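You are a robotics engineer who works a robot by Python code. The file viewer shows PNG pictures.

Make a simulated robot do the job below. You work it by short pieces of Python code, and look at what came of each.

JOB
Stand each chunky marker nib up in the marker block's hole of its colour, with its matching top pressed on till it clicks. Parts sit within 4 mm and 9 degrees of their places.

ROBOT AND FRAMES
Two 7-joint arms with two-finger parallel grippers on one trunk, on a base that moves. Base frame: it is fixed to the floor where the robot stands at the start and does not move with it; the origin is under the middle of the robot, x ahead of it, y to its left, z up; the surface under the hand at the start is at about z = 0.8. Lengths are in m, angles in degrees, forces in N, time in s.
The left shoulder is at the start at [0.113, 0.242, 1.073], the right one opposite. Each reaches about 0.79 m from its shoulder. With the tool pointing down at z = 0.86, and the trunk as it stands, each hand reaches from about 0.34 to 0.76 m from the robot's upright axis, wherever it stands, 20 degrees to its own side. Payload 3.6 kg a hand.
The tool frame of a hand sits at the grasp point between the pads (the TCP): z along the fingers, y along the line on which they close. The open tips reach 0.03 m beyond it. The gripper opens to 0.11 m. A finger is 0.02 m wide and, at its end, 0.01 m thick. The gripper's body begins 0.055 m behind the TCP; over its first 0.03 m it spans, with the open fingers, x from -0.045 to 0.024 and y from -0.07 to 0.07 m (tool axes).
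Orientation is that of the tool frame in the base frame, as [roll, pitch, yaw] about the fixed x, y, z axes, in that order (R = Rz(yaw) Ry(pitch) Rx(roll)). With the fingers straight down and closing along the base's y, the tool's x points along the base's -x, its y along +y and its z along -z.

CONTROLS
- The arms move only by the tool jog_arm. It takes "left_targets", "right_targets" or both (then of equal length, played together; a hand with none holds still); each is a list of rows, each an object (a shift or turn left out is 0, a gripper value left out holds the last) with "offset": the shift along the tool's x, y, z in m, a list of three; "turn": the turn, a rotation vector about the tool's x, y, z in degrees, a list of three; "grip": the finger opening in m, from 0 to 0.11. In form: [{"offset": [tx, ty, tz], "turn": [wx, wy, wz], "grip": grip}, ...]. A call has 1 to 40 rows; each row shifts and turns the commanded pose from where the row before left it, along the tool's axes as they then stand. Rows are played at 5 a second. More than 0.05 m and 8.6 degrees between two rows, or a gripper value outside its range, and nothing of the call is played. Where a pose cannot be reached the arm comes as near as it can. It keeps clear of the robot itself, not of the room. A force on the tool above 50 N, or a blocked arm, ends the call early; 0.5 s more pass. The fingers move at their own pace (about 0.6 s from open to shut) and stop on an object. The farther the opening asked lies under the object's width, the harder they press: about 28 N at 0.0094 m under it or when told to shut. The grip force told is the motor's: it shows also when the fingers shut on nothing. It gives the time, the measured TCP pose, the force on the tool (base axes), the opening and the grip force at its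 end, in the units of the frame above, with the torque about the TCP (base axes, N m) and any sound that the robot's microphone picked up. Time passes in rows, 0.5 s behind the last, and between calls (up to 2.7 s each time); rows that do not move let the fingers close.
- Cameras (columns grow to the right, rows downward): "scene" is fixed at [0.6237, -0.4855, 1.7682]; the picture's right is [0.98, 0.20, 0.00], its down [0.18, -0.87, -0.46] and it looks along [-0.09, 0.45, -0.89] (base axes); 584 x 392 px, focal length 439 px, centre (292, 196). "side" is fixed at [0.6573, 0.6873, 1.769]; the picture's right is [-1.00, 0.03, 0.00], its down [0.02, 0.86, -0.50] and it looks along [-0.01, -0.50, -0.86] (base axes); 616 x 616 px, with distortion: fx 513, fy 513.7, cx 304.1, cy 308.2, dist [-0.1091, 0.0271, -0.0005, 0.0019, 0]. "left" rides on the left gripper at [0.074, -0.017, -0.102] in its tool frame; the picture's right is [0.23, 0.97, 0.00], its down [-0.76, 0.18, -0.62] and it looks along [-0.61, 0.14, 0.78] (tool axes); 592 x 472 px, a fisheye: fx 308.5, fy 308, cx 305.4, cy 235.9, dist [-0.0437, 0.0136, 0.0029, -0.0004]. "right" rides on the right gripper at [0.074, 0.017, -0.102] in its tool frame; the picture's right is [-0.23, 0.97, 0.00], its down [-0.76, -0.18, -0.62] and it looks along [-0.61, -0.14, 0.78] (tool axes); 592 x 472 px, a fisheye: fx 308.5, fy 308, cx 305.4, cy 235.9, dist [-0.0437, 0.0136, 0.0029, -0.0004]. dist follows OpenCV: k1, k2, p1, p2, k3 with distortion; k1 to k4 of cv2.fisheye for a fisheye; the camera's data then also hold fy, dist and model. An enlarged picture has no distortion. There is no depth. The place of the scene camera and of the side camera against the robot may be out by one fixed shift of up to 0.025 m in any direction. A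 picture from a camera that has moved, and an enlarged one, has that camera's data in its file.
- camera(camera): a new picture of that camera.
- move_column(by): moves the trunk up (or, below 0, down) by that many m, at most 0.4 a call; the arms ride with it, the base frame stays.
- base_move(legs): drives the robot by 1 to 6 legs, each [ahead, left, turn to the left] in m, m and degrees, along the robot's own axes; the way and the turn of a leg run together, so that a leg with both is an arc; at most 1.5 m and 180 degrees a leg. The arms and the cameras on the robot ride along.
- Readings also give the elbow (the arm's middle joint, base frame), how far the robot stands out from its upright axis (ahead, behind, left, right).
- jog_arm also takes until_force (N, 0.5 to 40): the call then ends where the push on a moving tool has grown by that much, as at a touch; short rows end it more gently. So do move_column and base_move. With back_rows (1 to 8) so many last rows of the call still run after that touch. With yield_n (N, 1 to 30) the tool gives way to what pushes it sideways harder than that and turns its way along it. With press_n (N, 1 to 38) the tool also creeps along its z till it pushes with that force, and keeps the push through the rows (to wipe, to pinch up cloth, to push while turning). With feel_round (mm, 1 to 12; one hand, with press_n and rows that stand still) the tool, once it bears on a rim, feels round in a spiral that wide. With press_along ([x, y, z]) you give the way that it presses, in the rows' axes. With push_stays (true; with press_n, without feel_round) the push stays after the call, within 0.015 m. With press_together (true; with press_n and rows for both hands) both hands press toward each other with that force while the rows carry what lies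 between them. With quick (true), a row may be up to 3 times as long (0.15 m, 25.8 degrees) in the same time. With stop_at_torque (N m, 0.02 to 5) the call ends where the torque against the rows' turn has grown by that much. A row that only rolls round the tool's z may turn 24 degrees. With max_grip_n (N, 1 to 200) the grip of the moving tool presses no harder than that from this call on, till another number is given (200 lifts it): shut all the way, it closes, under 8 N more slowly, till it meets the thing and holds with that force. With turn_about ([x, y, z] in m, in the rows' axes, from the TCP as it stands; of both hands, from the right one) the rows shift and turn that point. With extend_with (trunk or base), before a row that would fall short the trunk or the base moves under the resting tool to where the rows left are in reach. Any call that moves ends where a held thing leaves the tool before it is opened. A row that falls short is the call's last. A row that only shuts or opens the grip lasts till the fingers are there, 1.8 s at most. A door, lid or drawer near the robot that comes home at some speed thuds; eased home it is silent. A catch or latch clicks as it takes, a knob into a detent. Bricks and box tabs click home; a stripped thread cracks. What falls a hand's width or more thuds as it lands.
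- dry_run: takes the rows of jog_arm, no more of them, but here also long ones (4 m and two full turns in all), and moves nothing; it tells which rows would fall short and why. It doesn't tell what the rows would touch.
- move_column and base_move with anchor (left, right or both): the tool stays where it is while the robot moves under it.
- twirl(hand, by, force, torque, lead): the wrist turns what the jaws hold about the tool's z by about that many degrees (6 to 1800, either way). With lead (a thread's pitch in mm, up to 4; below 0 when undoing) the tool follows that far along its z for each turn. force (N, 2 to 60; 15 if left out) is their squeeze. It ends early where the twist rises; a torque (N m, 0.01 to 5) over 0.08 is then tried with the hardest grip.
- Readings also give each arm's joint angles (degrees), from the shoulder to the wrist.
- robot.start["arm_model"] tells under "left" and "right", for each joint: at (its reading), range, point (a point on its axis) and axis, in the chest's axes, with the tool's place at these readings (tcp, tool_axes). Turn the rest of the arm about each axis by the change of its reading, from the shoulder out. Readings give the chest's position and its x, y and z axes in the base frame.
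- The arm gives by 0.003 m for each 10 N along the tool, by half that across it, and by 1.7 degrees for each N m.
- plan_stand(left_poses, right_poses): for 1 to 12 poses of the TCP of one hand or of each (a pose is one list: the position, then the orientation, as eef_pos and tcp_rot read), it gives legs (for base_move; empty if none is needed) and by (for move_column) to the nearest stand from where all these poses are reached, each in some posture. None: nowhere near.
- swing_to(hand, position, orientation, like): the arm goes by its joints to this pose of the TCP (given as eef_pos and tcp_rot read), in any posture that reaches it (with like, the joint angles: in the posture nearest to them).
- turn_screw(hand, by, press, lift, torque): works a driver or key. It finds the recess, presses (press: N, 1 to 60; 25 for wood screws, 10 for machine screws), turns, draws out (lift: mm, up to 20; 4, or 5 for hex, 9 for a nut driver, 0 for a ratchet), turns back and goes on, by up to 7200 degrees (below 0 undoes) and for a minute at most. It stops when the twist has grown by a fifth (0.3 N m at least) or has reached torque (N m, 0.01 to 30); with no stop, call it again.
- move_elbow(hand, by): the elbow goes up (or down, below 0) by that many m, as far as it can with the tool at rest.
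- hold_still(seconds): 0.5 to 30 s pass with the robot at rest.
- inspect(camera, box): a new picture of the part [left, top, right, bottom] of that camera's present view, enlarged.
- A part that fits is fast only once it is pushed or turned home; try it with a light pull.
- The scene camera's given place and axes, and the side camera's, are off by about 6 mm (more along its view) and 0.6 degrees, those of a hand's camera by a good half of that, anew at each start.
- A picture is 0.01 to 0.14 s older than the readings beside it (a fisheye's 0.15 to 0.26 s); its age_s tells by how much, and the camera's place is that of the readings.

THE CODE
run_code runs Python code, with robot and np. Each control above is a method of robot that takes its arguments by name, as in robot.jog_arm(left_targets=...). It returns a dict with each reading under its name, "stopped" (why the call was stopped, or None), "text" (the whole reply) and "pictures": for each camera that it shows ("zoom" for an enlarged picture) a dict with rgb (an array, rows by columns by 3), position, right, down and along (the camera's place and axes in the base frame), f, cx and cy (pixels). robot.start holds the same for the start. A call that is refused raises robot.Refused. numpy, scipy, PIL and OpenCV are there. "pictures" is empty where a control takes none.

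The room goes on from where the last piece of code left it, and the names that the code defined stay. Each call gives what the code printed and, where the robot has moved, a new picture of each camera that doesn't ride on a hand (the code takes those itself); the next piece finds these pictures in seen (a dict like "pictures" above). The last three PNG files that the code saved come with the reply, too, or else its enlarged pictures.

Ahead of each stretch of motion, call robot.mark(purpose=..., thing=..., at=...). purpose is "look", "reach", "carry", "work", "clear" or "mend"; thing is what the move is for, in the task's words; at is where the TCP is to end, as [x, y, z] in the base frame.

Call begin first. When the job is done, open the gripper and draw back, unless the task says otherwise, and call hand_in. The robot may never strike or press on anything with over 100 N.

Request:
begin()

```text
The code runs in /workdir/runs/start0.
clock: 0.0
left_eef_pos: [0.3837, 0.1494, 1.0643]
left_tcp_rot: [180.0, 0.0, 179.9]
left_contact_force: [0.9, -0.9, -0.2]
left_moment: [-0.01, 0.02, 0.01]
left_gripper_width: 0.1099
left_gripper_force: 0.0
left_joint angles: [144.1, 42.0, -95.6, 123.0, 162.1, -112.2, 116.9]
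left_elbow: [0.3103, 0.4282, 1.2283]
right_eef_pos: [0.4539, -0.2559, 1.0698]
right_tcp_rot: [-179.9, 0.0, -180.0]
right_contact_force: [-1.0, 0.1, 0.0]
right_moment: [0.02, -0.01, 0.0]
right_gripper_width: 0.1098
right_gripper_force: 0.0
right_joint angles: [137.9, 54.7, -95.0, 111.1, -111.1, 129.7, -168.3]
right_elbow: [0.2881, -0.4783, 1.181]
trunk travel left (down, up): [-0.192, 0.572]
robot x, y, heading: [0.0027, 0.0013, 0.1]
stands out: [0.509, 0.27, 0.493, 0.546]
chest position: [0.0944, 0.0006, 1.0783]
chest axes: [[0.9651, 0.0, -0.2618], [0.0, 1.0, 0.0], [0.2618, 0.0, 0.9651]]
at 0 s; pictures: scene, side
```

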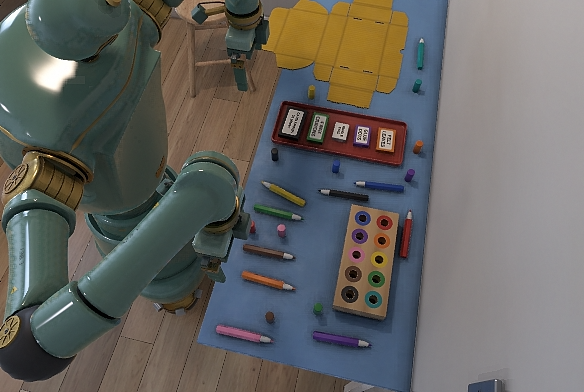

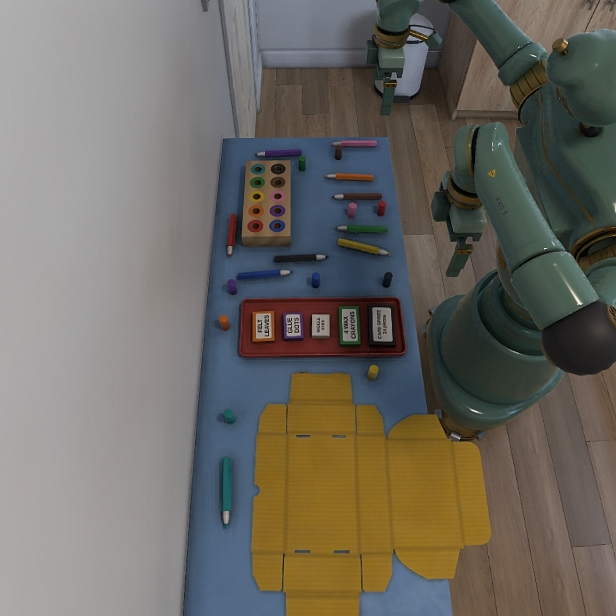

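```python
from PIL import Image
import cv2, json
print(robot.start.keys())
for k,v in robot.start['pictures'].items():
    print(k,{a:b for a,b in v.items() if a!='rgb'})
print(robot.start['arm_model'])
def save(p,name): Image.fromarray(p['rgb']).save(name)
z=robot.inspect(camera='scene',box=[300,170,440,330]); save(z['pictures']['zoom'],'a.png'); print(z['text']); print({a:b for a,b in z['pictures']['zoom'].items() if a!='rgb'}, z['pictures']['zoom']['rgb'].shape)
z=robot.inspect(camera='scene',box=[200,170,380,360]); save(z['pictures']['zoom'],'b.png')
z=robot.inspect(camera='side',box=[210,125,410,305]); save(z['pictures']['zoom'],'c.png')
```

```text
dict_keys(['stopped', 'text', 'clock', 'left_eef_pos', 'left_tcp_rot', 'left_contact_force', 'left_moment', 'left_gripper_width', 'left_gripper_force', 'left_joint angles', 'left_elbow', 'right_eef_pos', 'right_tcp_rot', 'right_contact_force', 'right_moment', 'right_gripper_width', 'right_gripper_force', 'right_joint angles', 'right_elbow', 'trunk travel left (down, up)', 'robot x, y, heading', 'stands out', 'chest position', 'chest axes', 'pictures', 'arm_model'])
scene {'position': array([ 0.6237, -0.4855,  1.7682]), 'right': array([0.9789, 0.2043, 0.    ]), 'down': array([ 0.1818, -0.8714, -0.4556]), 'along': array([-0.0931,  0.446 , -0.8902]), 'f': 439.2, 'cx': 292.0, 'cy': 196.0, 'age_s': 0.093}
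right {'position': array([ 0.3805, -0.2408,  1.1707]), 'right': array([ 2.266e-01,  9.740e-01, -3.000e-04]), 'down': array([ 0.7624, -0.1772,  0.6224]), 'along': array([ 0.6061, -0.1412, -0.7827]), 'f': 308.5, 'cx': 305.4, 'cy': 235.9, 'fy': 308.0, 'dist': array([-0.0437,  0.0136,  0.0029, -0.0004]), 'model': 'fisheye', 'age_s': 0.16}
left {'position': array([0.3094, 0.1316, 1.1668]), 'right': array([-0.2298,  0.9733,  0.0017]), 'down': array([0.7613, 0.1787, 0.6233]), 'along': array([ 0.6063,  0.1445, -0.782 ]), 'f': 308.5, 'cx': 305.4, 'cy': 235.9, 'fy': 308.0, 'dist': array([-0.0437,  0.0136,  0.0029, -0.0004]), 'model': 'fisheye', 'age_s': 0.163}
side {'position': array([0.6573, 0.6873, 1.769 ]), 'right': array([-0.9996,  0.0265,  0.    ]), 'down': array([ 0.0229,  0.8639, -0.5032]), 'along': array([-0.0133, -0.503 , -0.8642]), 'f': 513.0, 'cx': 304.1, 'cy': 308.2, 'fy': 513.7, 'dist': array([-0.1091,  0.0271, -0.0005,  0.0019,  0.    ]), 'model': 'radial', 'age_s': 0.103}
{'left': {'at': [144.11, 42.02, -95.59, 122.99, 162.06, -112.23, 116.85], 'range': [[-66.0, 170.0], [-23.0, 147.0], [-147.0, 147.0], [2.0, 144.0], [-164.0, 164.0], [-164.0, 164.0], [-172.0, 172.0]], 'point': [[0.0193, 0.1737, 0.0001], [0.0193, 0.2418, 0.0001], [0.06, 0.3044, 0.0565], [0.1688, 0.4291, 0.202], [0.2013, 0.343, 0.2316], [0.2319, 0.1501, 0.2467], [0.2463, 0.1501, 0.1936]], 'axis': [[0.0, -1.0, 0.0], [-0.8105, 0.0, 0.5858], [-0.4352, -0.6695, -0.602], [0.7684, 0.0723, -0.6358], [-0.1566, 0.9846, -0.0773], [-0.8769, 0.3905, 0.2803], [-0.2619, 0.0, 0.9651]], 'slides': [False, False, False, False, False, False, False], 'tcp': [0.2817, 0.1501, 0.0633], 'tool_axes': [[-0.9651, -0.0008, -0.2619], [-0.0008, 1.0, -0.0002], [0.2619, 0.0, -0.9651]]}, 'right': {'at': [137.86, 54.71, -95.03, 111.08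, -111.08, 129.72, -168.27], 'range': [[-66.0, 170.0], [-23.0, 147.0], [-147.0, 147.0], [2.0, 144.0], [-164.0, 164.0], [-164.0, 164.0], [-172.0, 172.0]], 'point': [[0.0193, -0.1736, 0.0001], [0.0193, -0.2417, 0.0001], [0.0555, -0.3181, 0.0403], [0.1579, -0.4795, 0.1498], [0.2145, -0.4192, 0.1997], [0.2988, -0.2565, 0.269], [0.3132, -0.2565, 0.216]], 'axis': [[0.0, -1.0, 0.0], [0.7419, 0.0, -0.6705], [0.3873, -0.8162, 0.4286], [-0.691, 0.0507, 0.721], [0.4302, 0.8305, 0.3538], [-0.039, 0.8478, -0.5289], [0.2618, -0.0001, -0.9651]], 'slides': [False, False, False, False, False, False, False], 'tcp': [0.3485, -0.2566, 0.0857], 'tool_axes': [[-0.9651, -0.0001, -0.2618], [-0.0001, 1.0, -0.0002], [0.2618, -0.0001, -0.9651]]}}
2.45 times; it has an f, cx and cy of its own
{'position': array([ 0.6237, -0.4855,  1.7682]), 'right': array([0.9789, 0.2043, 0.    ]), 'down': array([ 0.1818, -0.8714, -0.4556]), 'along': array([-0.0931,  0.446 , -0.8902]), 'f': 1075.9, 'cx': 100.9, 'cy': 63.7, 'age_s': 0.093} (392, 584, 3)
at 0 s; pictures: a.png, b.png, c.png
```

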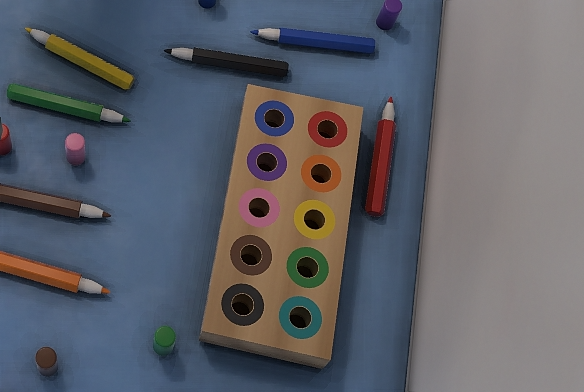

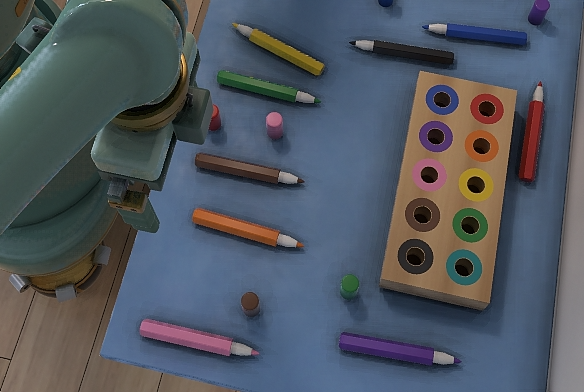

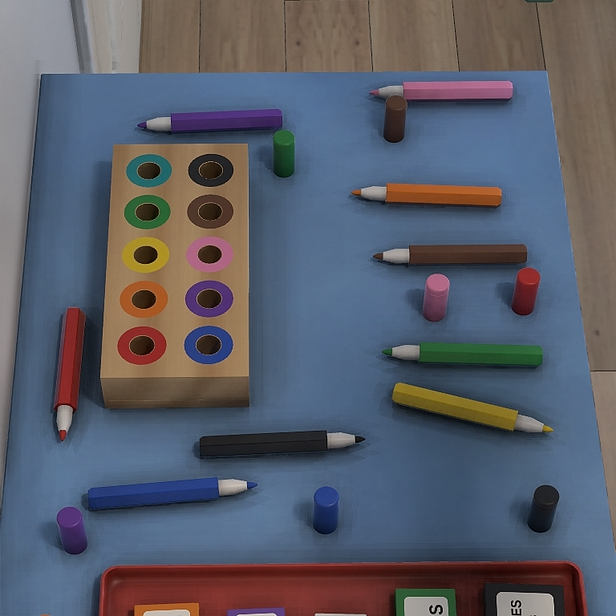

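```python
L0=robot.camera(camera='left')['pictures']['left']; R0=robot.camera(camera='right')['pictures']['right']
save(L0,'a.png'); save(R0,'b.png')
z=robot.inspect(camera='side',box=[190,260,410,540]); save(z['pictures']['zoom'],'c.png')
```

```text
at 0 s; pictures: a.png, b.png, c.png
```

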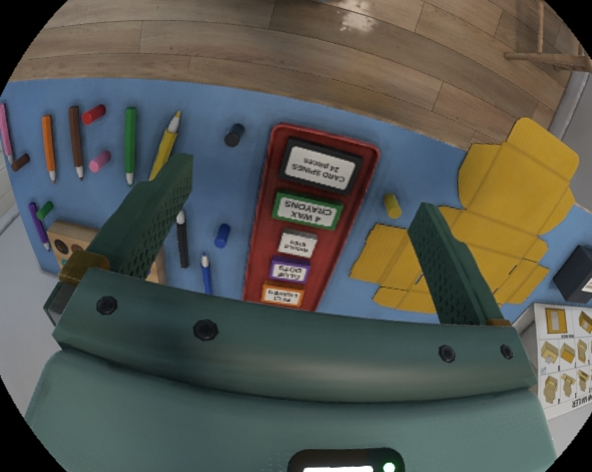

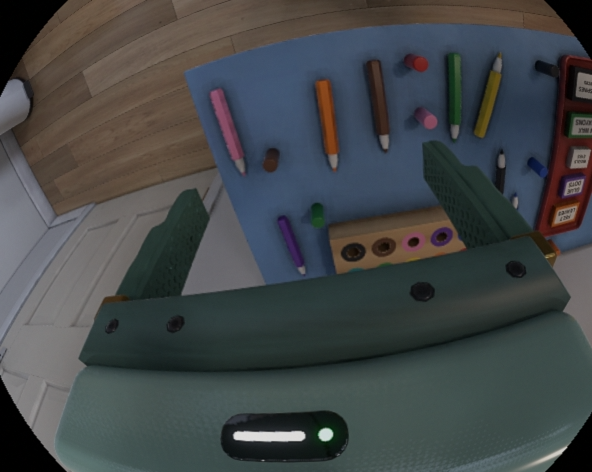

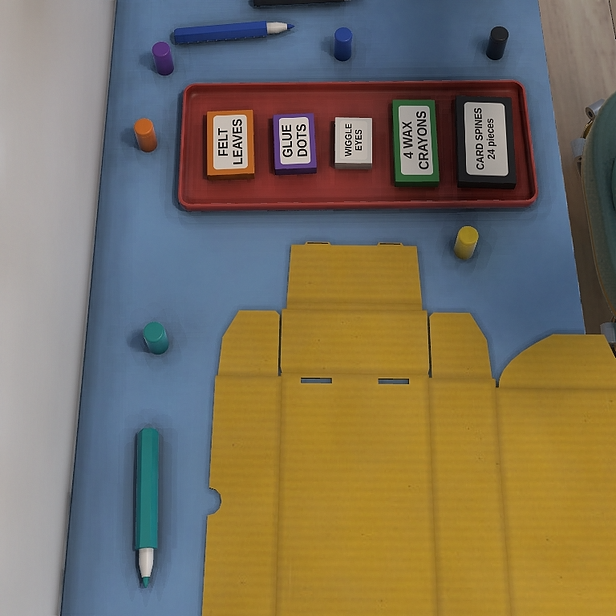

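```python
import time
def zoom(cam,box):
    return robot.inspect(camera=cam,box=[int(b) for b in box])['pictures']['zoom']
Z={}
Z['side_block']=zoom('side',[215,150,318,253]); save(Z['side_block'],'a.png')
Z['side_fing']=zoom('side',[410,180,513,283]); save(Z['side_fing'],'b.png')
Z['side_m']=zoom('side',[310,165,413,268]); save(Z['side_m'],'c.png')
for k,v in Z.items(): print(k,{a:b for a,b in v.items() if a!='rgb'})
```

```text
side_block {'position': array([0.6573, 0.6873, 1.769 ]), 'right': array([-0.9996,  0.0265,  0.    ]), 'down': array([ 0.0229,  0.8639, -0.5032]), 'along': array([-0.0133, -0.503 , -0.8642]), 'f': 3010.1, 'cx': 532.4, 'cy': 939.6, 'age_s': 0.103}
side_fing {'position': array([0.6573, 0.6873, 1.769 ]), 'right': array([-0.9996,  0.0265,  0.    ]), 'down': array([ 0.0229,  0.8639, -0.5032]), 'along': array([-0.0133, -0.503 , -0.8642]), 'f': 2948.5, 'cx': -611.0, 'cy': 756.5, 'age_s': 0.103}
side_m {'position': array([0.6573, 0.6873, 1.769 ]), 'right': array([-0.9996,  0.0265,  0.    ]), 'down': array([ 0.0229,  0.8639, -0.5032]), 'along': array([-0.0133, -0.503 , -0.8642]), 'f': 3022.7, 'cx': -33.7, 'cy': 852.4, 'age_s': 0.103}
at 0 s; pictures: a.png, b.png, c.png
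```

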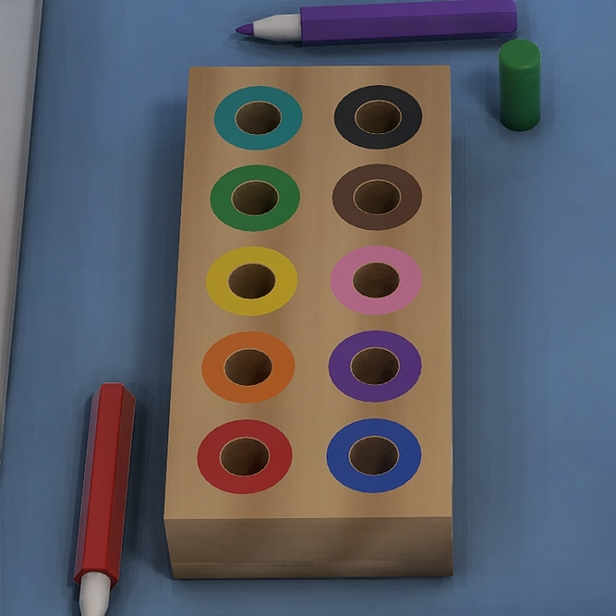

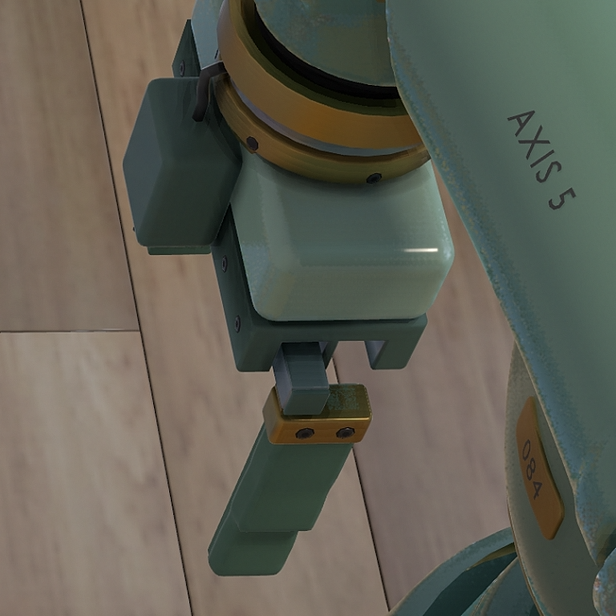

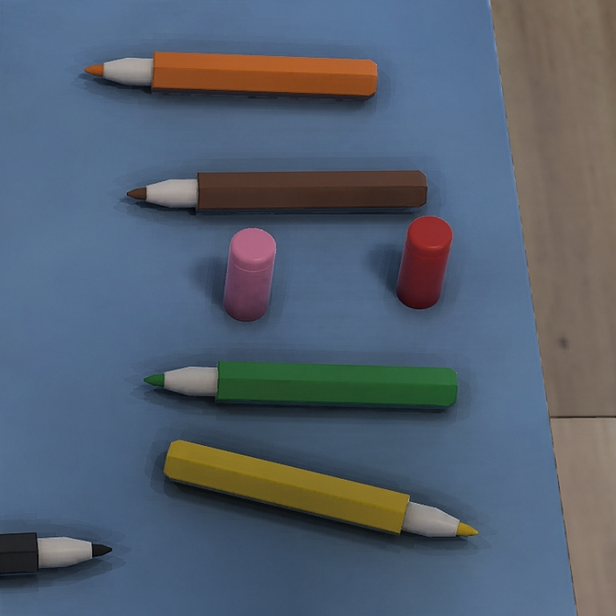

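```python
from scipy.spatial.transform import Rotation as Rot
from scipy.optimize import least_squares
from PIL import ImageDraw
def camR(p): return np.stack([p['right'],p['down'],p['along']])
def proj(p,X):
    X=np.atleast_2d(X); c=(X-p['position'])@camR(p).T
    m=p.get('model'); f=p['f']; fy=p.get('fy',f)
    x=c[:,0]/c[:,2]; y=c[:,1]/c[:,2]
    if m=='fisheye':
        r=np.hypot(c[:,0],c[:,1]); th=np.arctan2(r,c[:,2]); k=p['dist']
        td=th*(1+k[0]*th**2+k[1]*th**4+k[2]*th**6+k[3]*th**8)
        x=c[:,0]/np.maximum(r,1e-12)*td; y=c[:,1]/np.maximum(r,1e-12)*td
    elif m=='radial':
        k1,k2,p1,p2,k3=p['dist']; r2=x*x+y*y; s=1+k1*r2+k2*r2**2+k3*r2**3
        x,y=x*s+2*p1*x*y+p2*(r2+2*x*x), y*s+p1*(r2+2*y*y)+2*p2*x*y
    return np.stack([f*x+p['cx'],fy*y+p['cy']],1)
def ray(p,uv):
    uv=np.atleast_2d(np.array(uv,float)); m=p.get('model'); f=p['f']; fy=p.get('fy',f)
    x=(uv[:,0]-p['cx'])/f; y=(uv[:,1]-p['cy'])/fy
    if m=='fisheye':
        td=np.hypot(x,y); th=td.copy(); k=p['dist']
        for i in range(30): th=td/(1+k[0]*th**2+k[1]*th**4+k[2]*th**6+k[3]*th**8)
        d=np.stack([x/np.maximum(td,1e-12)*np.sin(th),y/np.maximum(td,1e-12)*np.sin(th),np.cos(th)],1)
    elif m=='radial':
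        K=np.array([[f,0,p['cx']],[0,fy,p['cy']],[0,0,1]])
        u=cv2.undistortPoints(uv.reshape(-1,1,2),K,p['dist']).reshape(-1,2); d=np.c_[u,np.ones(len(u))]
    else: d=np.stack([x,y,np.ones_like(x)],1)
    d=d@camR(p); return d/np.linalg.norm(d,axis=1,keepdims=True)
def onz(p,uv,z):
    d=ray(p,uv); t=(z-p['position'][2])/d[:,2]; return p['position']+d*t[:,None]
def tri(obs):
    A=np.zeros((3,3)); b=np.zeros(3)
    for p,uv in obs:
        d=ray(p,uv)[0]; M=np.eye(3)-np.outer(d,d); A+=M; b+=M@p['position']
    return np.linalg.solve(A,b)
S0=robot.start['pictures']['scene']; D0=robot.start['pictures']['side']
Z['scene_block']=zoom('scene',[290,195,440,325]); save(Z['scene_block'],'a.png')
Z['r_a']=zoom('right',[195,70,350,290]); save(Z['r_a'],'b.png')
Z['r_b']=zoom('right',[350,40,560,250]); save(Z['r_b'],'c.png')
for k in ['scene_block','r_a','r_b']: print(k,{a:b for a,b in Z[k].items() if a!='rgb'})
```

```text
scene_block {'position': array([ 0.6237, -0.4855,  1.7682]), 'right': array([0.9789, 0.2043, 0.    ]), 'down': array([ 0.1818, -0.8714, -0.4556]), 'along': array([-0.0931,  0.446 , -0.8902]), 'f': 1324.2, 'cx': 71.9, 'cy': 3.0, 'age_s': 0.093}
r_a {'position': array([ 0.3805, -0.2408,  1.1707]), 'right': array([ 2.266e-01,  9.740e-01, -3.000e-04]), 'down': array([ 0.7624, -0.1772,  0.6224]), 'along': array([ 0.6061, -0.1412, -0.7827]), 'f': 713.5, 'cx': 389.5, 'cy': 458.5, 'age_s': 0.16}
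r_b {'position': array([ 0.3805, -0.2408,  1.1707]), 'right': array([ 2.266e-01,  9.740e-01, -3.000e-04]), 'down': array([ 0.7624, -0.1772,  0.6224]), 'along': array([ 0.6061, -0.1412, -0.7827]), 'f': 451.8, 'cx': -66.0, 'cy': 535.1, 'age_s': 0.16}
at 0 s; pictures: a.png, b.png, c.png
```

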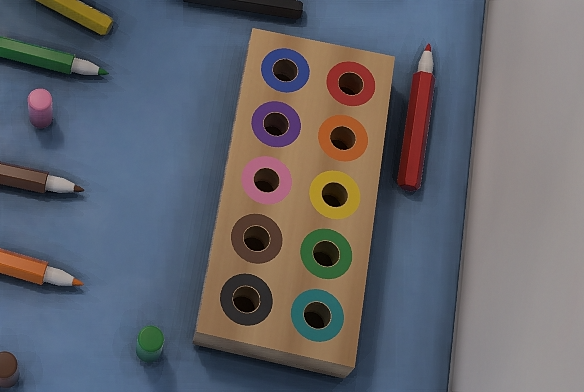

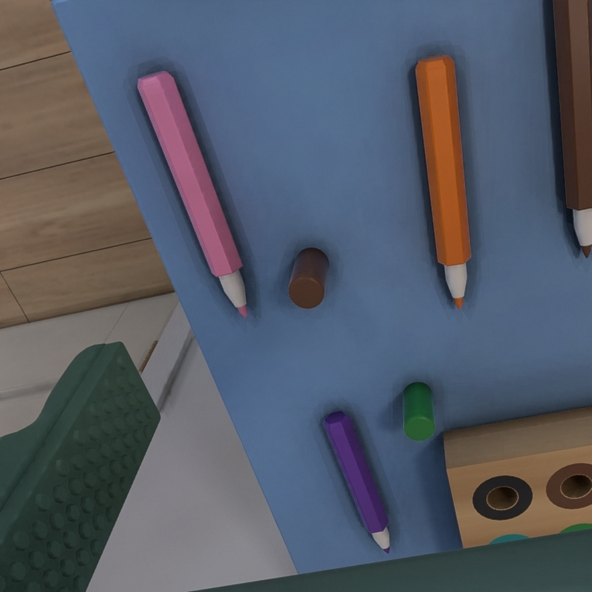

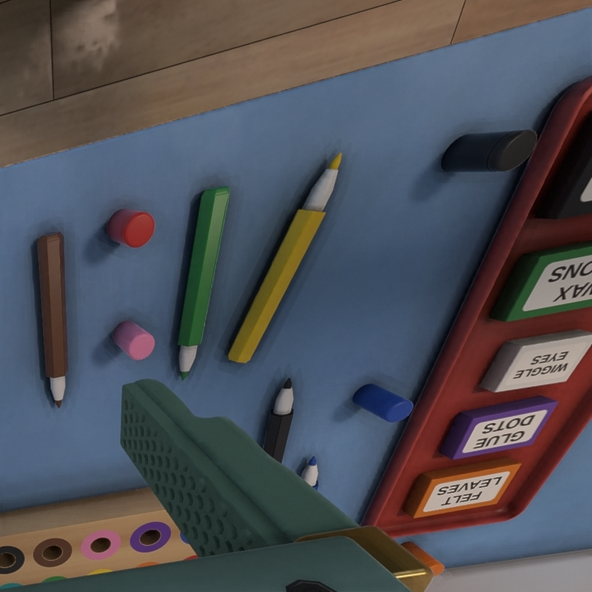

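```python
Z['side_all']=None
obs=[]
def add(cam,pic,d):
    for k,uv in d.items(): obs.append((cam,pic,k,np.array(uv,float)))
add('side',Z['side_block'],{'h_teal':(258,117),'h_black':(378,117),'h_green':(255,198),'h_brown':(377,197),'h_yellow':(252,281),'h_pink':(376,280),'h_orange':(248,367),'h_purple':(375,366),'h_red':(245,456),'h_blue':(374,455),'k_teal':(190,66),'k_black':(450,65),'k_blue':(452,517),'k_red':(164,518),'n_purple':(235,30),'c_green':(520,54)})
add('scene',Z['scene_block'],{'h_blue':(285,70),'h_red':(351,83),'h_purple':(276,124),'h_orange':(343,138),'h_pink':(266,180),'h_yellow':(334,195),'h_brown':(256,238),'h_green':(326,254),'h_black':(246,299),'h_teal':(317,315),'k_blue':(252,28),'k_red':(395,56),'k_teal':(355,366),'k_black':(195,331),'n_red':(429,43),'n_green':(108,72),'n_brown':(85,189),'n_orange':(83,283),'c_pink':(39,98),'c_green':(150,337)})
add('side',Z['side_m'],{'n_orange':(84,70),'n_brown':(126,194),'n_green':(144,380),'n_yellow':(479,533),'n_black':(112,549),'c_pink':(253,245),'c_red':(429,233)})
add('right',Z['r_a'],{'n_pink':(246,317),'n_orange':(459,309),'n_brown':(587,258),'n_purple':(389,553),'c_brown':(306,292),'c_green':(419,427),'h_black':(502,497),'h_brown':(577,486),'k_black':(448,467)})
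add('right',Z['r_b'],{'n_brown':(59,408),'n_green':(183,380),'n_yellow':(340,152),'n_black':(290,378),'n_blue':(314,456),'c_red':(137,229),'c_pink':(140,346),'h_pink':(101,544),'h_purple':(150,537),'h_brown':(53,553)})
add('left',L0,{'n_orange':(54,183),'n_brown':(82,179),'n_green':(129,186),'n_yellow':(180,110),'n_blue':(204,252),'n_pink':(12,168)})
names=sorted(set(o[2] for o in obs))
for n in names:
    oo=[(o[1],o[3]) for o in obs if o[2]==n]
    if len(oo)>1: print(n,[o[0] for o in obs if o[2]==n],tri(oo).round(4))
cams=['scene','side','left','right']
names=[n for n in names if len(set(o[0] for o in obs if o[2]==n))>1]
def adj(p,d):
    q=dict(p); Rm=Rot.from_rotvec(d[3:6]).as_matrix(); q['position']=p['position']+d[:3]
    for k in ['right','down','along']: q[k]=Rm@p[k]
    return q
def res(x):
    C=x[:24].reshape(4,6); sh=x[24:27]; P=x[27:].reshape(-1,3); r=[]
    for cam,pic,k,uv in obs:
        if k not in names: continue
        d=C[cams.index(cam)].copy()
        if cam in('scene','side'): d[:3]+=sh
        r+=list((proj(adj(pic,d),P[names.index(k)])[0]-uv)/1.0)
    for i,c in enumerate(cams):
        s=1 if i<2 else .55
        r+=list(C[i,:3]/(.004*s))+list(C[i,3:]/(np.radians(.4)*s))
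    r+=list(sh/.012)
    return np.array(r)
x0=np.r_[np.zeros(27),np.concatenate([tri([(o[1],o[3]) for o in obs if o[2]==n]) for n in names])]
s=least_squares(res,x0,x_scale=0.001); print(s.cost, np.abs(s.fun).max())
print(s.x[:24].reshape(4,6).round(4), s.x[24:27])
P0=dict(zip(names,s.x[27:].reshape(-1,3)))
for n in names: print(n,P0[n].round(4))
C0=s.x[:24].reshape(4,6).copy(); C0[:2,:3]+=s.x[24:27]
```

```text
c_green ['side', 'scene', 'right'] [ 0.6295 -0.276   0.8471]
c_pink ['scene', 'side', 'right'] [ 0.515  -0.1183  0.8489]
c_red ['side', 'right'] [ 0.441  -0.1306  0.8446]
h_black ['side', 'scene', 'right'] [ 0.6908 -0.2371  0.8498]
h_blue ['side', 'scene'] [ 0.6975 -0.0554  0.8649]
h_brown ['side', 'scene', 'right', 'right'] [ 0.6902 -0.1926  0.8454]
h_green ['side', 'scene'] [ 0.7449 -0.1895  0.8651]
h_orange ['side', 'scene'] [ 0.7464 -0.1007  0.8648]
h_pink ['side', 'scene', 'right'] [ 0.6921 -0.1471  0.8495]
h_purple ['side', 'scene', 'right'] [ 0.6931 -0.1024  0.8497]
h_red ['side', 'scene'] [ 0.7469 -0.056   0.8651]
h_teal ['side', 'scene'] [ 0.7442 -0.2336  0.8662]
h_yellow ['side', 'scene'] [ 0.7454 -0.1453  0.8647]
k_black ['side', 'scene', 'right'] [ 0.6596 -0.2658  0.8504]
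k_blue ['side', 'scene'] [ 0.6682 -0.0254  0.864 ]
k_red ['side', 'scene'] [ 0.7769 -0.0271  0.8649]
k_teal ['side', 'scene'] [ 0.7731 -0.2628  0.867 ]
n_black ['side', 'right'] [0.5746 0.002  0.8148]
n_blue ['right', 'left'] [0.6506 0.0464 0.8117]
n_brown ['scene', 'side', 'right', 'right', 'left'] [ 0.5579 -0.1724  0.8142]
n_green ['scene', 'side', 'right', 'left'] [ 0.5577 -0.0749  0.8172]
n_orange ['scene', 'side', 'right', 'left'] [ 0.5735 -0.2418  0.8174]
n_pink ['right', 'left'] [ 0.5449 -0.3587  0.816 ]
n_purple ['side', 'right'] [ 0.7572 -0.3333  0.8093]
n_yellow ['side', 'right', 'left'] [ 0.4306 -0.0017  0.813 ]
12.03290142554622 1.5650571359943228
[[-0.0008 -0.0011 -0.0001 -0.0033 -0.0015  0.0069]
 [-0.0006  0.0005 -0.001   0.0048  0.0005 -0.0035]
 [-0.0004  0.0001 -0.0007  0.0009  0.0017 -0.0029]
 [ 0.0009  0.0001  0.001  -0.0001 -0.0008  0.0012]] [-0.01248157 -0.00554915 -0.01017676]
c_green [ 0.6199 -0.2783  0.8405]
c_pink [ 0.5058 -0.1204  0.8399]
c_red [ 0.4349 -0.1255  0.8386]
h_black [ 0.6801 -0.2391  0.8448]
h_blue [ 0.6824 -0.0606  0.8449]
h_brown [ 0.6807 -0.1941  0.8454]
h_green [ 0.7304 -0.1954  0.8449]
h_orange [ 0.7317 -0.106   0.845 ]
h_pink [ 0.6812 -0.1497  0.8449]
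h_purple [ 0.6819 -0.1051  0.845 ]
h_red [ 0.7321 -0.0611  0.8455]
h_teal [ 0.7298 -0.2399  0.8456]
h_yellow [ 0.7309 -0.1508  0.8447]
k_black [ 0.6495 -0.2679  0.8449]
k_blue [ 0.6528 -0.0305  0.8438]
k_red [ 0.7623 -0.0319  0.8456]
k_teal [ 0.7589 -0.2691  0.8465]
n_black [0.5675 0.0063 0.8133]
n_blue [0.6497 0.0461 0.8117]
n_brown [ 0.5521 -0.1736  0.8122]
n_green [ 0.5503 -0.0761  0.8123]
n_orange [ 0.5659 -0.2437  0.8122]
n_pink [ 0.5435 -0.3596  0.8146]
n_purple [ 0.7437 -0.325   0.8134]
n_yellow [0.426  0.002  0.8119]
at 0 s; pictures: none, as the robot has not moved
```

```python
Z['side_2']=zoom('side',[200,225,330,345]); save(Z['side_2'],'a.png')
Z['scene_2']=zoom('scene',[350,25,450,190]); save(Z['scene_2'],'b.png')
Z['side_3']=zoom('side',[175,400,305,535]); save(Z['side_3'],'c.png')
```

```text
at 0 s; pictures: a.png, b.png, c.png
```

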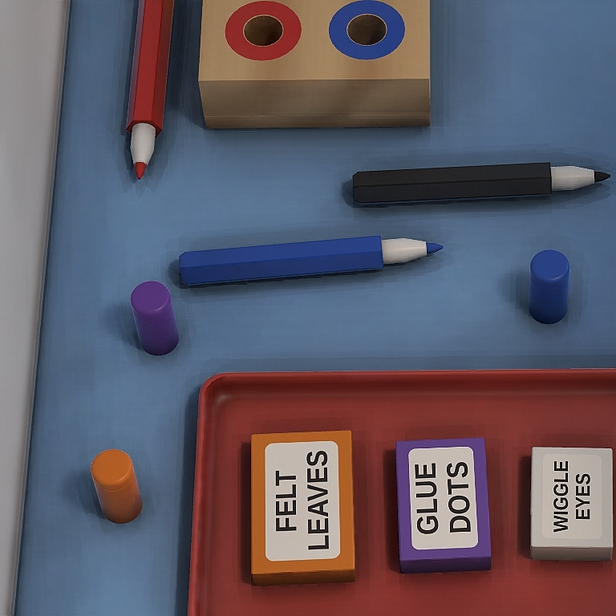

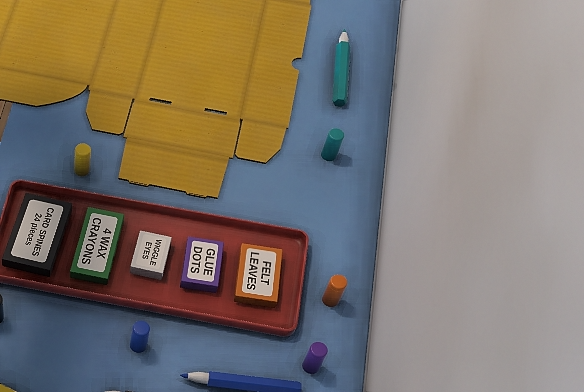

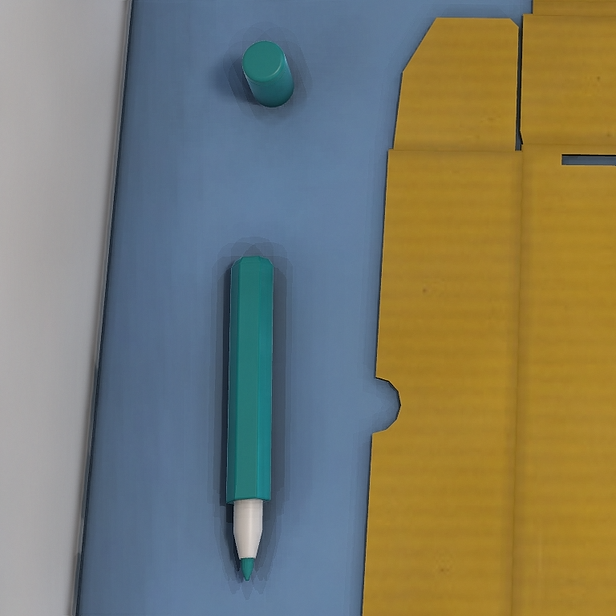

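```python
def A(cam,p): return adj(p,C0[cams.index(cam)])
sd=A('side',D0); sc=A('scene',S0)
zt=0.804
print('far edge', onz(A('side',Z['side_3']),[(132,0),(77,610)],zt).round(4), onz(A('side',Z['side_2']),[(70,0),(17,610)],zt).round(4), onz(A('scene',Z['scene_2']),[(400,0),(364,390)],zt).round(4), onz(sd,[(223,139),(389,138),(408,270)],zt).round(4))
print('wall line?', onz(A('side',Z['side_3']),[(128,0),(72,610)],zt).round(4))
s2=A('side',Z['side_2']); s3=A('side',Z['side_3'])
print('teal',onz(s3,[(252,258),(248,499),(247,582)],0.812).round(4), 'cap',onz(s3,(264,61),0.84))
print('blue',onz(s2,[(180,269),(383,253),(443,247)],0.812).round(4))
print('black',onz(s2,[(353,188),(551,179),(611,176)],0.812).round(4))
print('red',onz(s2,[(144,128),(139,182)],0.812).round(4),onz(A('side',Z['side_block']),(113,390),0.812))
print('caps purple, blue, orange',onz(s2,[(151,297),(550,266),(112,466)],0.84).round(4))
print('caps black, yellow',onz(sd,[(388,276),(373,370)],0.84).round(4))
print('tray',onz(sd,[(241,298),(400,298),(406,356),(238,357)],0.82).round(4))
print('brown cap',onz(A('right',Z['r_a']),(306,292),0.84))
sm=A('side',Z['side_m'])
for n,pp in {'orange':[(378,77),(153,71),(84,70)],'brown':[(427,190),(198,192),(126,194)],'green':[(457,387),(218,382),(144,380)],'yellow':[(168,459),(405,513),(479,533)]}.items():
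    q=onz(sm,pp,0.812); print(n,q.round(4).tolist(),np.linalg.norm(q[0]-q[1]),np.linalg.norm(q[0]-q[2]))
z=zoom('scene',[400,300,584,392]); save(z,'a.png')
z=zoom('side',[150,0,350,180]); save(z,'b.png')
z=zoom('right',[380,120,590,330]); save(z,'c.png')
```

```text
far edge [[0.8405 0.3335 0.804 ]
 [0.8436 0.5828 0.804 ]] [[ 0.8343 -0.1171  0.804 ]
 [ 0.8378  0.2237  0.804 ]] [[0.8416 0.6488 0.804 ]
 [0.837  0.0713 0.804 ]] [[ 0.8303 -0.3986  0.804 ]
 [ 0.3827 -0.3887  0.804 ]
 [ 0.3904  0.0412  0.804 ]]
wall line? [[0.8422 0.3334 0.804 ]
 [0.8455 0.5828 0.804 ]]
teal [[0.7804 0.4509 0.812 ]
 [0.7776 0.5453 0.812 ]
 [0.7766 0.5756 0.812 ]] cap [[0.77518233 0.37542261 0.84      ]]
blue [[0.7719 0.053  0.812 ]
 [0.6767 0.0468 0.812 ]
 [0.6484 0.0443 0.812 ]]
black [[0.6908 0.0091 0.812 ]
 [0.5959 0.0066 0.812 ]
 [0.5671 0.0057 0.812 ]]
red [[ 0.7922 -0.0295  0.812 ]
 [ 0.7933  0.0025  0.812 ]] [[ 0.78938062 -0.12397315  0.812     ]]
caps purple, blue, orange [[0.7807 0.0864 0.84  ]
 [0.5998 0.075  0.84  ]
 [0.794  0.1732 0.84  ]]
caps black, yellow [[0.4453 0.0797 0.84  ]
 [0.4986 0.2959 0.84  ]]
tray [[0.7615 0.1134 0.82  ]
 [0.4215 0.1235 0.82  ]
 [0.426  0.2593 0.82  ]
 [0.7634 0.2514 0.82  ]]
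brown cap [[ 0.52536937 -0.31703953  0.84      ]]
orange [[0.4415, -0.2359, 0.812], [0.5366, -0.2421, 0.812], [0.5658, -0.2436, 0.812]] 0.09528843109397611 0.12455214772903804
brown [[0.4275, -0.1722, 0.812], [0.5222, -0.1739, 0.812], [0.5519, -0.1737, 0.812]] 0.09468951838979618 0.12447227144060356
green [[0.4265, -0.069, 0.812], [0.521, -0.0744, 0.812], [0.5503, -0.0762, 0.812]] 0.0946341442018351 0.12397221467755472
yellow [[0.5432, -0.0369, 0.812], [0.4534, -0.0082, 0.812], [0.426, 0.0021, 0.812]] 0.09428043550473458 0.12359375782420193
at 0 s; pictures: a.png, b.png, c.png
```

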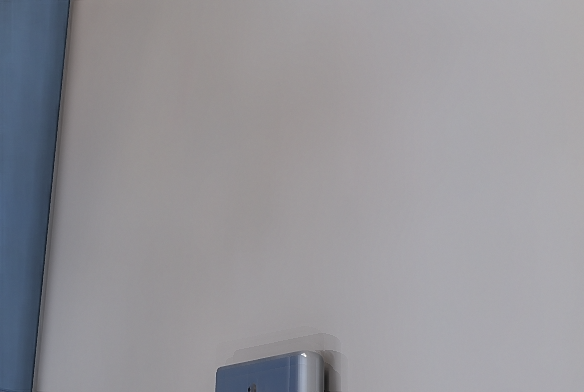

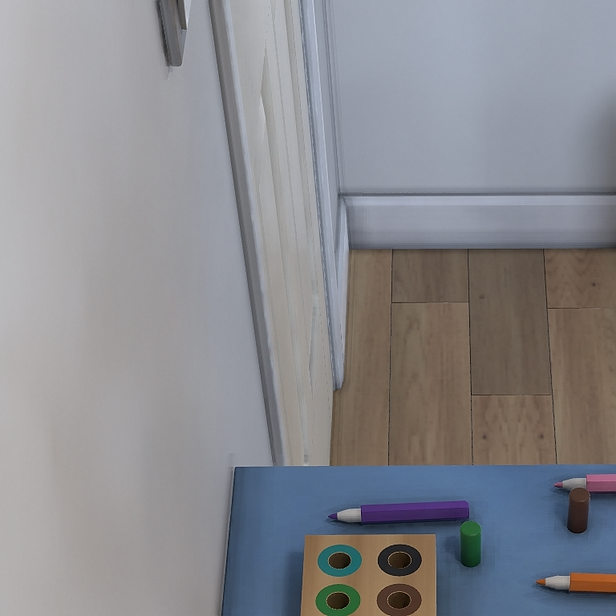

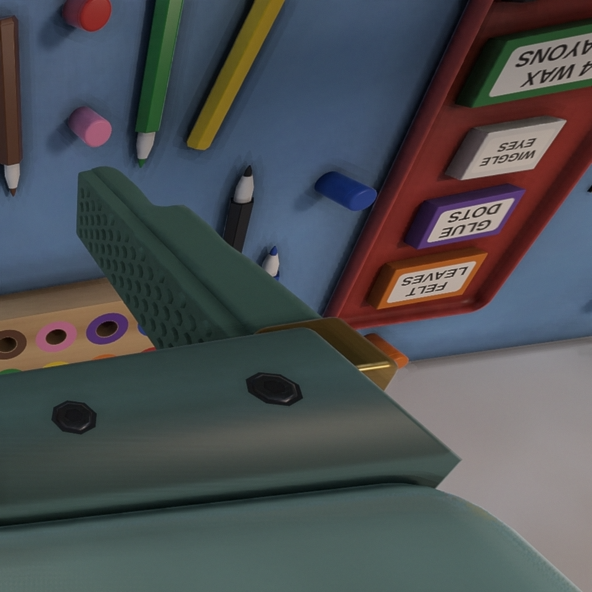

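```python
Z['g1']=zoom('side',[340,10,450,120]); save(Z['g1'],'a.png')
Z['g2']=zoom('scene',[170,170,290,290]); save(Z['g2'],'b.png')
Z['g3']=zoom('scene',[180,0,300,100]); save(Z['g3'],'c.png')
```

```text
at 0 s; pictures: a.png, b.png, c.png
```

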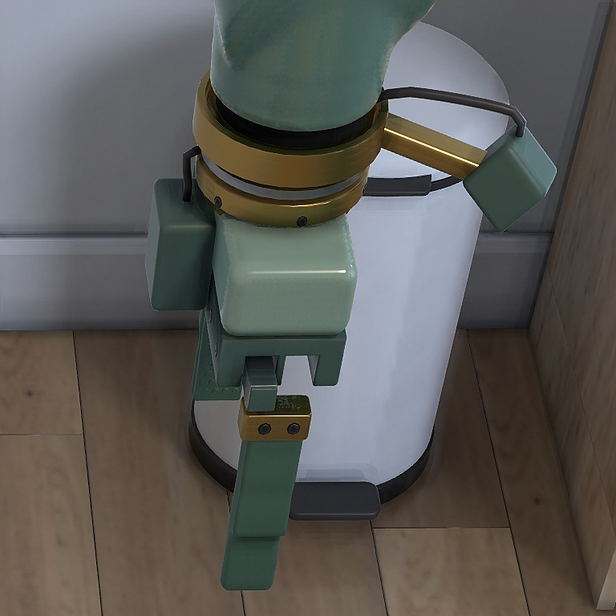

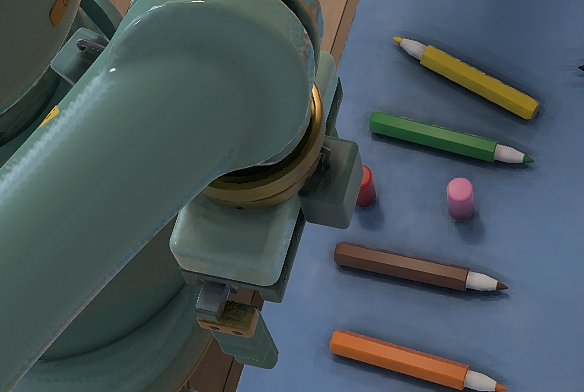

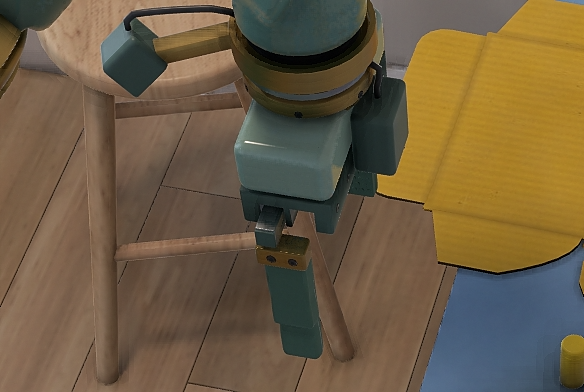

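```python
def pose(r,h):
    return np.array(r[h+'_eef_pos'],float), Rot.from_euler('xyz',r[h+'_tcp_rot'],degrees=True).as_matrix()
pR,RR=pose(robot.start,'right'); pL,RL=pose(robot.start,'left')
def intool(pic,uv,p,R,axis,val):
    o=R.T@(pic['position']-p); d=ray(pic,uv)@R
    t=(val-o[axis])/d[:,axis]; return o+d*t[:,None]
zr=z
print('cam in tool',RR.T@(R0['position']-pR), RL.T@(L0['position']-pL))
for xv in (0.020,0.022,0.024):
    print(xv,intool(zr,[(461,459),(322,318)],pR,RR,0,xv).round(4), intool(R0,[(79,360),(103,303)],pR,RR,0,xv).round(4))
print('finger inner face', intool(zr,[(78,172),(77,231)],pR,RR,1,0.055).round(4), intool(Z['r_a'],[(122,342),(160,417)],pR,RR,1,-0.055).round(4))
g1=A('side',Z['g1'])
for nm,uv,yv in [('tip',[(221,589),(273,589)],0.065),('step',[(229,535),(287,535)],0.069),('brass',[(240,440),(308,440),(241,411),(311,411)],0.072),('rail',[(218,386),(340,386),(221,338),(346,338)],0.06),('body',[(224,333),(349,333),(228,272),(355,272)],0.055),('box',[(150,309),(202,309),(155,205)],0.02),('cam',[(463,181),(500,231),(557,176),(527,131)],0.03),('ring',[(193,120),(388,120)],0.0)]:
    print(nm,intool(g1,uv,pR,RR,1,yv).round(4).tolist())
g3=A('scene',Z['g3'])
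for nm,uv,yv in [('tip',[(284,353),(320,359)],-0.065),('step',[(276,321),(316,327)],-0.069),('brass',[(259,264),(306,270),(257,246),(306,253)],-0.072),('rail',[(245,220),(333,233),(240,191),(331,203)],-0.06),('body',[(240,187),(329,200),(235,151),(328,163)],-0.055),('box',[(357,170),(395,176),(394,110)],-0.02),('cam',[(168,65),(133,98),(101,60)],-0.03)]:
    print(nm,intool(g3,uv,pL,RL,1,yv).round(4).tolist())
```

```text
cam in tool [ 0.0734      0.01492387 -0.1009262 ] [ 0.07426882 -0.01792965 -0.1025    ]
0.02 [[ 0.02    0.0642 -0.0718]
 [ 0.02    0.0667 -0.0483]] [[ 0.02   -0.0668 -0.0717]
 [ 0.02   -0.0678 -0.0484]]
0.022 [[ 0.022   0.0623 -0.0729]
 [ 0.022   0.0648 -0.0503]] [[ 0.022  -0.0638 -0.0728]
 [ 0.022  -0.0647 -0.0503]]
0.024 [[ 0.024   0.0605 -0.074 ]
 [ 0.024   0.0629 -0.0523]] [[ 0.024  -0.0607 -0.0739]
 [ 0.024  -0.0616 -0.0523]]
finger inner face [[0.0184 0.055  0.0211]
 [0.001  0.055  0.0206]] [[ 0.0151 -0.055   0.0291]
 [-0.0038 -0.055   0.0285]]
tip [[-0.0044, 0.065, 0.0273], [0.0167, 0.065, 0.0278]]
step [[-0.0055, 0.069, -0.0015], [0.0174, 0.069, -0.001]]
brass [[-0.0076, 0.072, -0.0462], [0.0182, 0.072, -0.0457], [-0.009, 0.072, -0.0586], [0.0173, 0.072, -0.058]]
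rail [[-0.0166, 0.06, -0.0606], [0.0294, 0.06, -0.0596], [-0.018, 0.06, -0.0803], [0.0283, 0.06, -0.0794]]
body [[-0.0162, 0.055, -0.0789], [0.0303, 0.055, -0.0779], [-0.018, 0.055, -0.103], [0.0282, 0.055, -0.1022]]
box [[-0.0389, 0.02, -0.0652], [-0.019, 0.02, -0.0648], [-0.0416, 0.02, -0.1067]]
cam [[0.0675, 0.03, -0.1201], [0.0852, 0.03, -0.1007], [0.1013, 0.03, -0.1213], [0.0865, 0.03, -0.1382]]
ring [[-0.028, -0.0, -0.1261], [0.0435, -0.0, -0.1249]]
tip [[0.0129, -0.065, 0.0266], [-0.0071, -0.065, 0.0264]]
step [[0.0127, -0.069, -0.0029], [-0.0088, -0.069, -0.0036]]
brass [[0.0155, -0.072, -0.0468], [-0.0087, -0.072, -0.0481], [0.0149, -0.072, -0.0592], [-0.0099, -0.072, -0.06]]
rail [[0.024, -0.06, -0.0626], [-0.0207, -0.06, -0.0637], [0.0239, -0.06, -0.0815], [-0.0214, -0.06, -0.0834]]
body [[0.0257, -0.055, -0.0789], [-0.0188, -0.055, -0.0799], [0.0251, -0.055, -0.1015], [-0.0204, -0.055, -0.1034]]
box [[-0.0227, -0.02, -0.0667], [-0.0421, -0.02, -0.0668], [-0.0438, -0.02, -0.1083]]
cam [[0.0619, -0.03, -0.1232], [0.0837, -0.03, -0.0997], [0.0955, -0.03, -0.1199]]
at 0 s; pictures: none, as the robot has not moved
```

```python
zs=zoom('side',[150,0,350,180]); zsA=A('side',zs)
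print('skirting floor pts',onz(zsA,[(342,388),(349,249),(600,249)],0).round(3))
zs2=zoom('right',[40,150,290,300]); save(zs2,'a.png')
print('stool feet',onz(sc,[(193,96),(250,90)],0).round(3))
print('card',onz(sd,[(386,438),(410,416),(436,415),(447,441),(479,447),(490,541),(456,578),(292,374),(352,374)],0.806).round(3))
zs3=zoom('side',[400,230,616,460]); save(zs3,'b.png')
zs4=zoom('scene',[60,130,260,330]); save(zs4,'c.png')
AM=robot.start['arm_model']
def fk(h,q,full=False):
    m=AM[h]; R=np.eye(3); t=np.zeros(3); pts=[]; axs=[]
    for i in range(7):
        a=np.array(m['axis'][i],float); a/=np.linalg.norm(a); p=np.array(m['point'][i])
        pts.append(R@p+t); axs.append(R@a)
        Ri=Rot.from_rotvec(a*np.radians(q[i]-m['at'][i])).as_matrix()
        t=R@(p-Ri@p)+t; R=R@Ri
    T=Rot.from_matrix(np.array(m['tool_axes']).T).as_matrix()
    out=(R@np.array(m['tcp'])+t, R@T)
    return out+(np.array(pts),np.array(axs)) if full else out
print(fk('left',AM['left']['at'],True)[:2])
def Rtool(az,tilt,camdown=True):
    """tool z points toward azimuth az (deg), tilted from straight down by tilt; camera on the low/back side if camdown"""
    a=np.radians(az); t=np.radians(tilt); hdir=np.array([np.cos(a),np.sin(a),0])
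    z=hdir*np.sin(t)+np.array([0,0,-1])*np.cos(t); x=-hdir*np.cos(t)+np.array([0,0,-1])*np.sin(t)
    if not camdown: x=-x
    return np.stack([x,np.cross(z,x),z],1)
def eul(R): return list(Rot.from_matrix(R).as_euler('xyz',degrees=True))
def P6(p,R): return [float(v) for v in list(p)+eul(R)]
print(robot.plan_stand(left_poses=[P6([0.779,0.535,0.83],Rtool(-90,30,False))])['text'])
print(robot.plan_stand(left_poses=[P6([0.779,0.535,0.83],Rtool(-90,30,True))])['text'])
print(robot.plan_stand(left_poses=[P6([0.775,0.375,0.85],Rtool(0,20)),P6([0.73,-0.24,0.96],Rtool(-30,20))])['text'])
```

```text
skirting floor pts [[ 0.811 -1.503  0.   ]
 [ 0.804 -1.887 -0.   ]
 [ 0.337 -1.873  0.   ]]
stool feet [[-0.187  0.83   0.   ]
 [ 0.085  0.929  0.   ]]
card [[0.482 0.421 0.806]
 [0.431 0.38  0.806]
 [0.38  0.38  0.806]
 [0.366 0.431 0.806]
 [0.307 0.446 0.806]
 [0.317 0.613 0.806]
 [0.387 0.669 0.806]
 [0.656 0.285 0.806]
 [0.536 0.289 0.806]]
(array([0.2817, 0.1501, 0.0633]), array([[-9.65095040e-01, -7.86035994e-04,  2.61898734e-01],
       [-8.12225796e-04,  9.99999670e-01,  8.24993639e-06],
       [-2.61898654e-01, -2.04758935e-04, -9.65095360e-01]]))
legs: [[0.3, 0.225, 0.0]]
by: 0.1
legs: [[0.3, 0.225, 0.0]]
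by: 0.1
legs: [[0.15, -0.075, 0.0], [0.0, 0.0, -15.0]]
by: 0.0
at 0 s; pictures: scene, side, a.png, b.png, c.png
```

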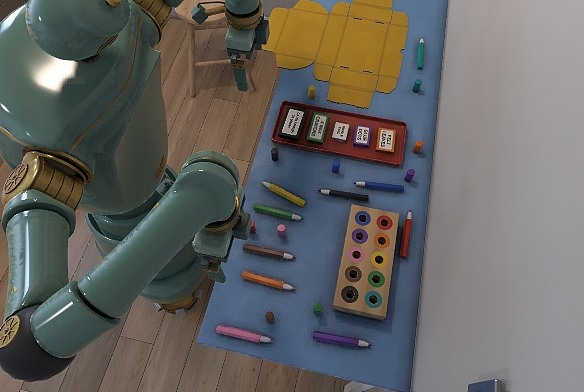

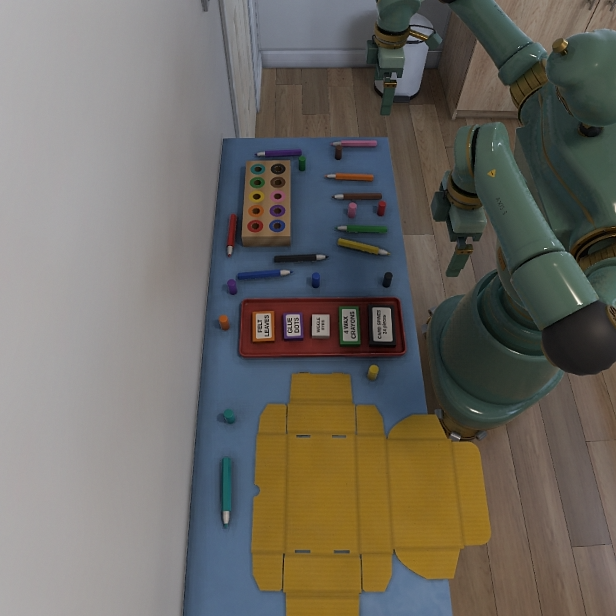

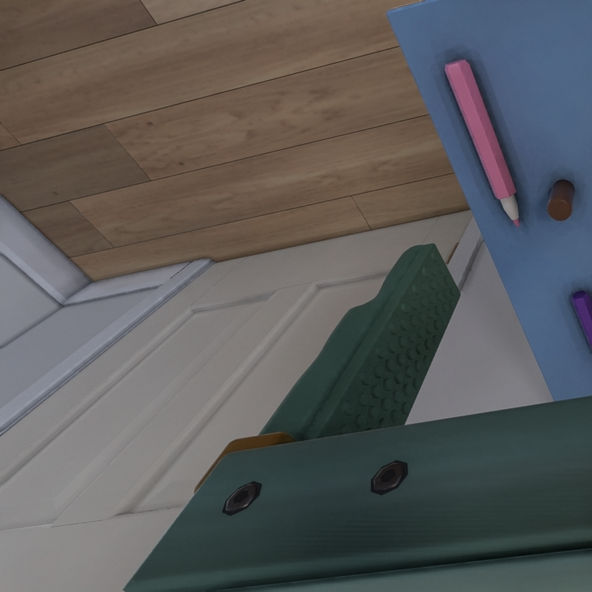

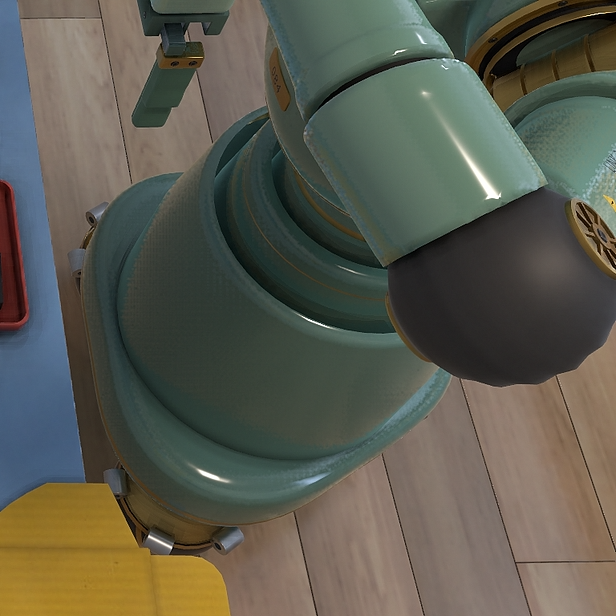

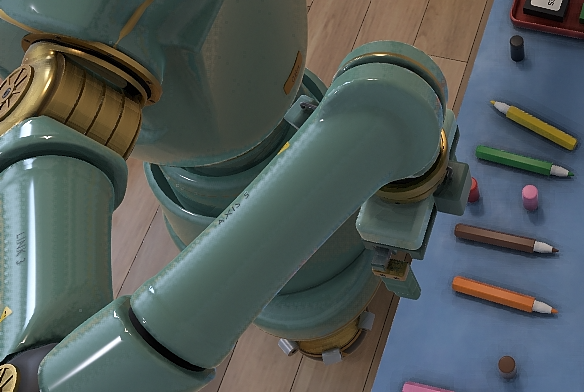

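```python
z3=A('side',zs3)
for zz in (0.45,0.5,0.55,0.6,0.65,0.7):
    q=onz(z3,[(212,150),(203,190),(215,250),(260,305),(350,342)],zz); print(zz,np.hypot(q[:,0],q[:,1]).round(3))
print('base',onz(z3,[(84,280),(100,400),(200,515)],0.15).round(3),onz(z3,[(70,265),(90,215),(108,480),(158,545)],0.06).round(3))
z4=A('scene',zs4)
print('chest label',tri([(z3,(279,80)),(z4,(293,73))]).round(3))
print('door/floor from right cam',onz(A('right',zs2),[(93,282),(212,262),(470,210),(300,245)],0).round(3))
# wall switch
za=zoom('scene',[440,340,540,392]); save(za,'a.png')
zb=zoom('side',[160,0,263,103]); save(zb,'b.png')
zc=zoom('side',[160,480,263,583]); save(zc,'c.png')
```

```text
0.45 [0.163 0.14  0.117 0.106 0.116]
0.5 [0.154 0.144 0.139 0.138 0.139]
0.55 [0.153 0.157 0.165 0.17  0.165]
0.6 [0.162 0.176 0.194 0.201 0.193]
0.65 [0.178 0.199 0.223 0.233 0.223]
0.7 [0.2   0.226 0.253 0.265 0.253]
base [[ 0.184 -0.117  0.15 ]
 [ 0.19   0.058  0.15 ]
 [ 0.089  0.213  0.15 ]] [[ 0.175 -0.186  0.06 ]
 [ 0.133 -0.269  0.06 ]
 [ 0.171  0.136  0.06 ]
 [ 0.12   0.225  0.06 ]]
chest label [0.158 0.001 0.783]
door/floor from right cam [[ 0.802 -1.893  0.   ]
 [ 0.822 -1.508  0.   ]
 [ 0.839 -0.737  0.   ]
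 [ 0.83  -1.234  0.   ]]
at 0 s; pictures: a.png, b.png, c.png
```

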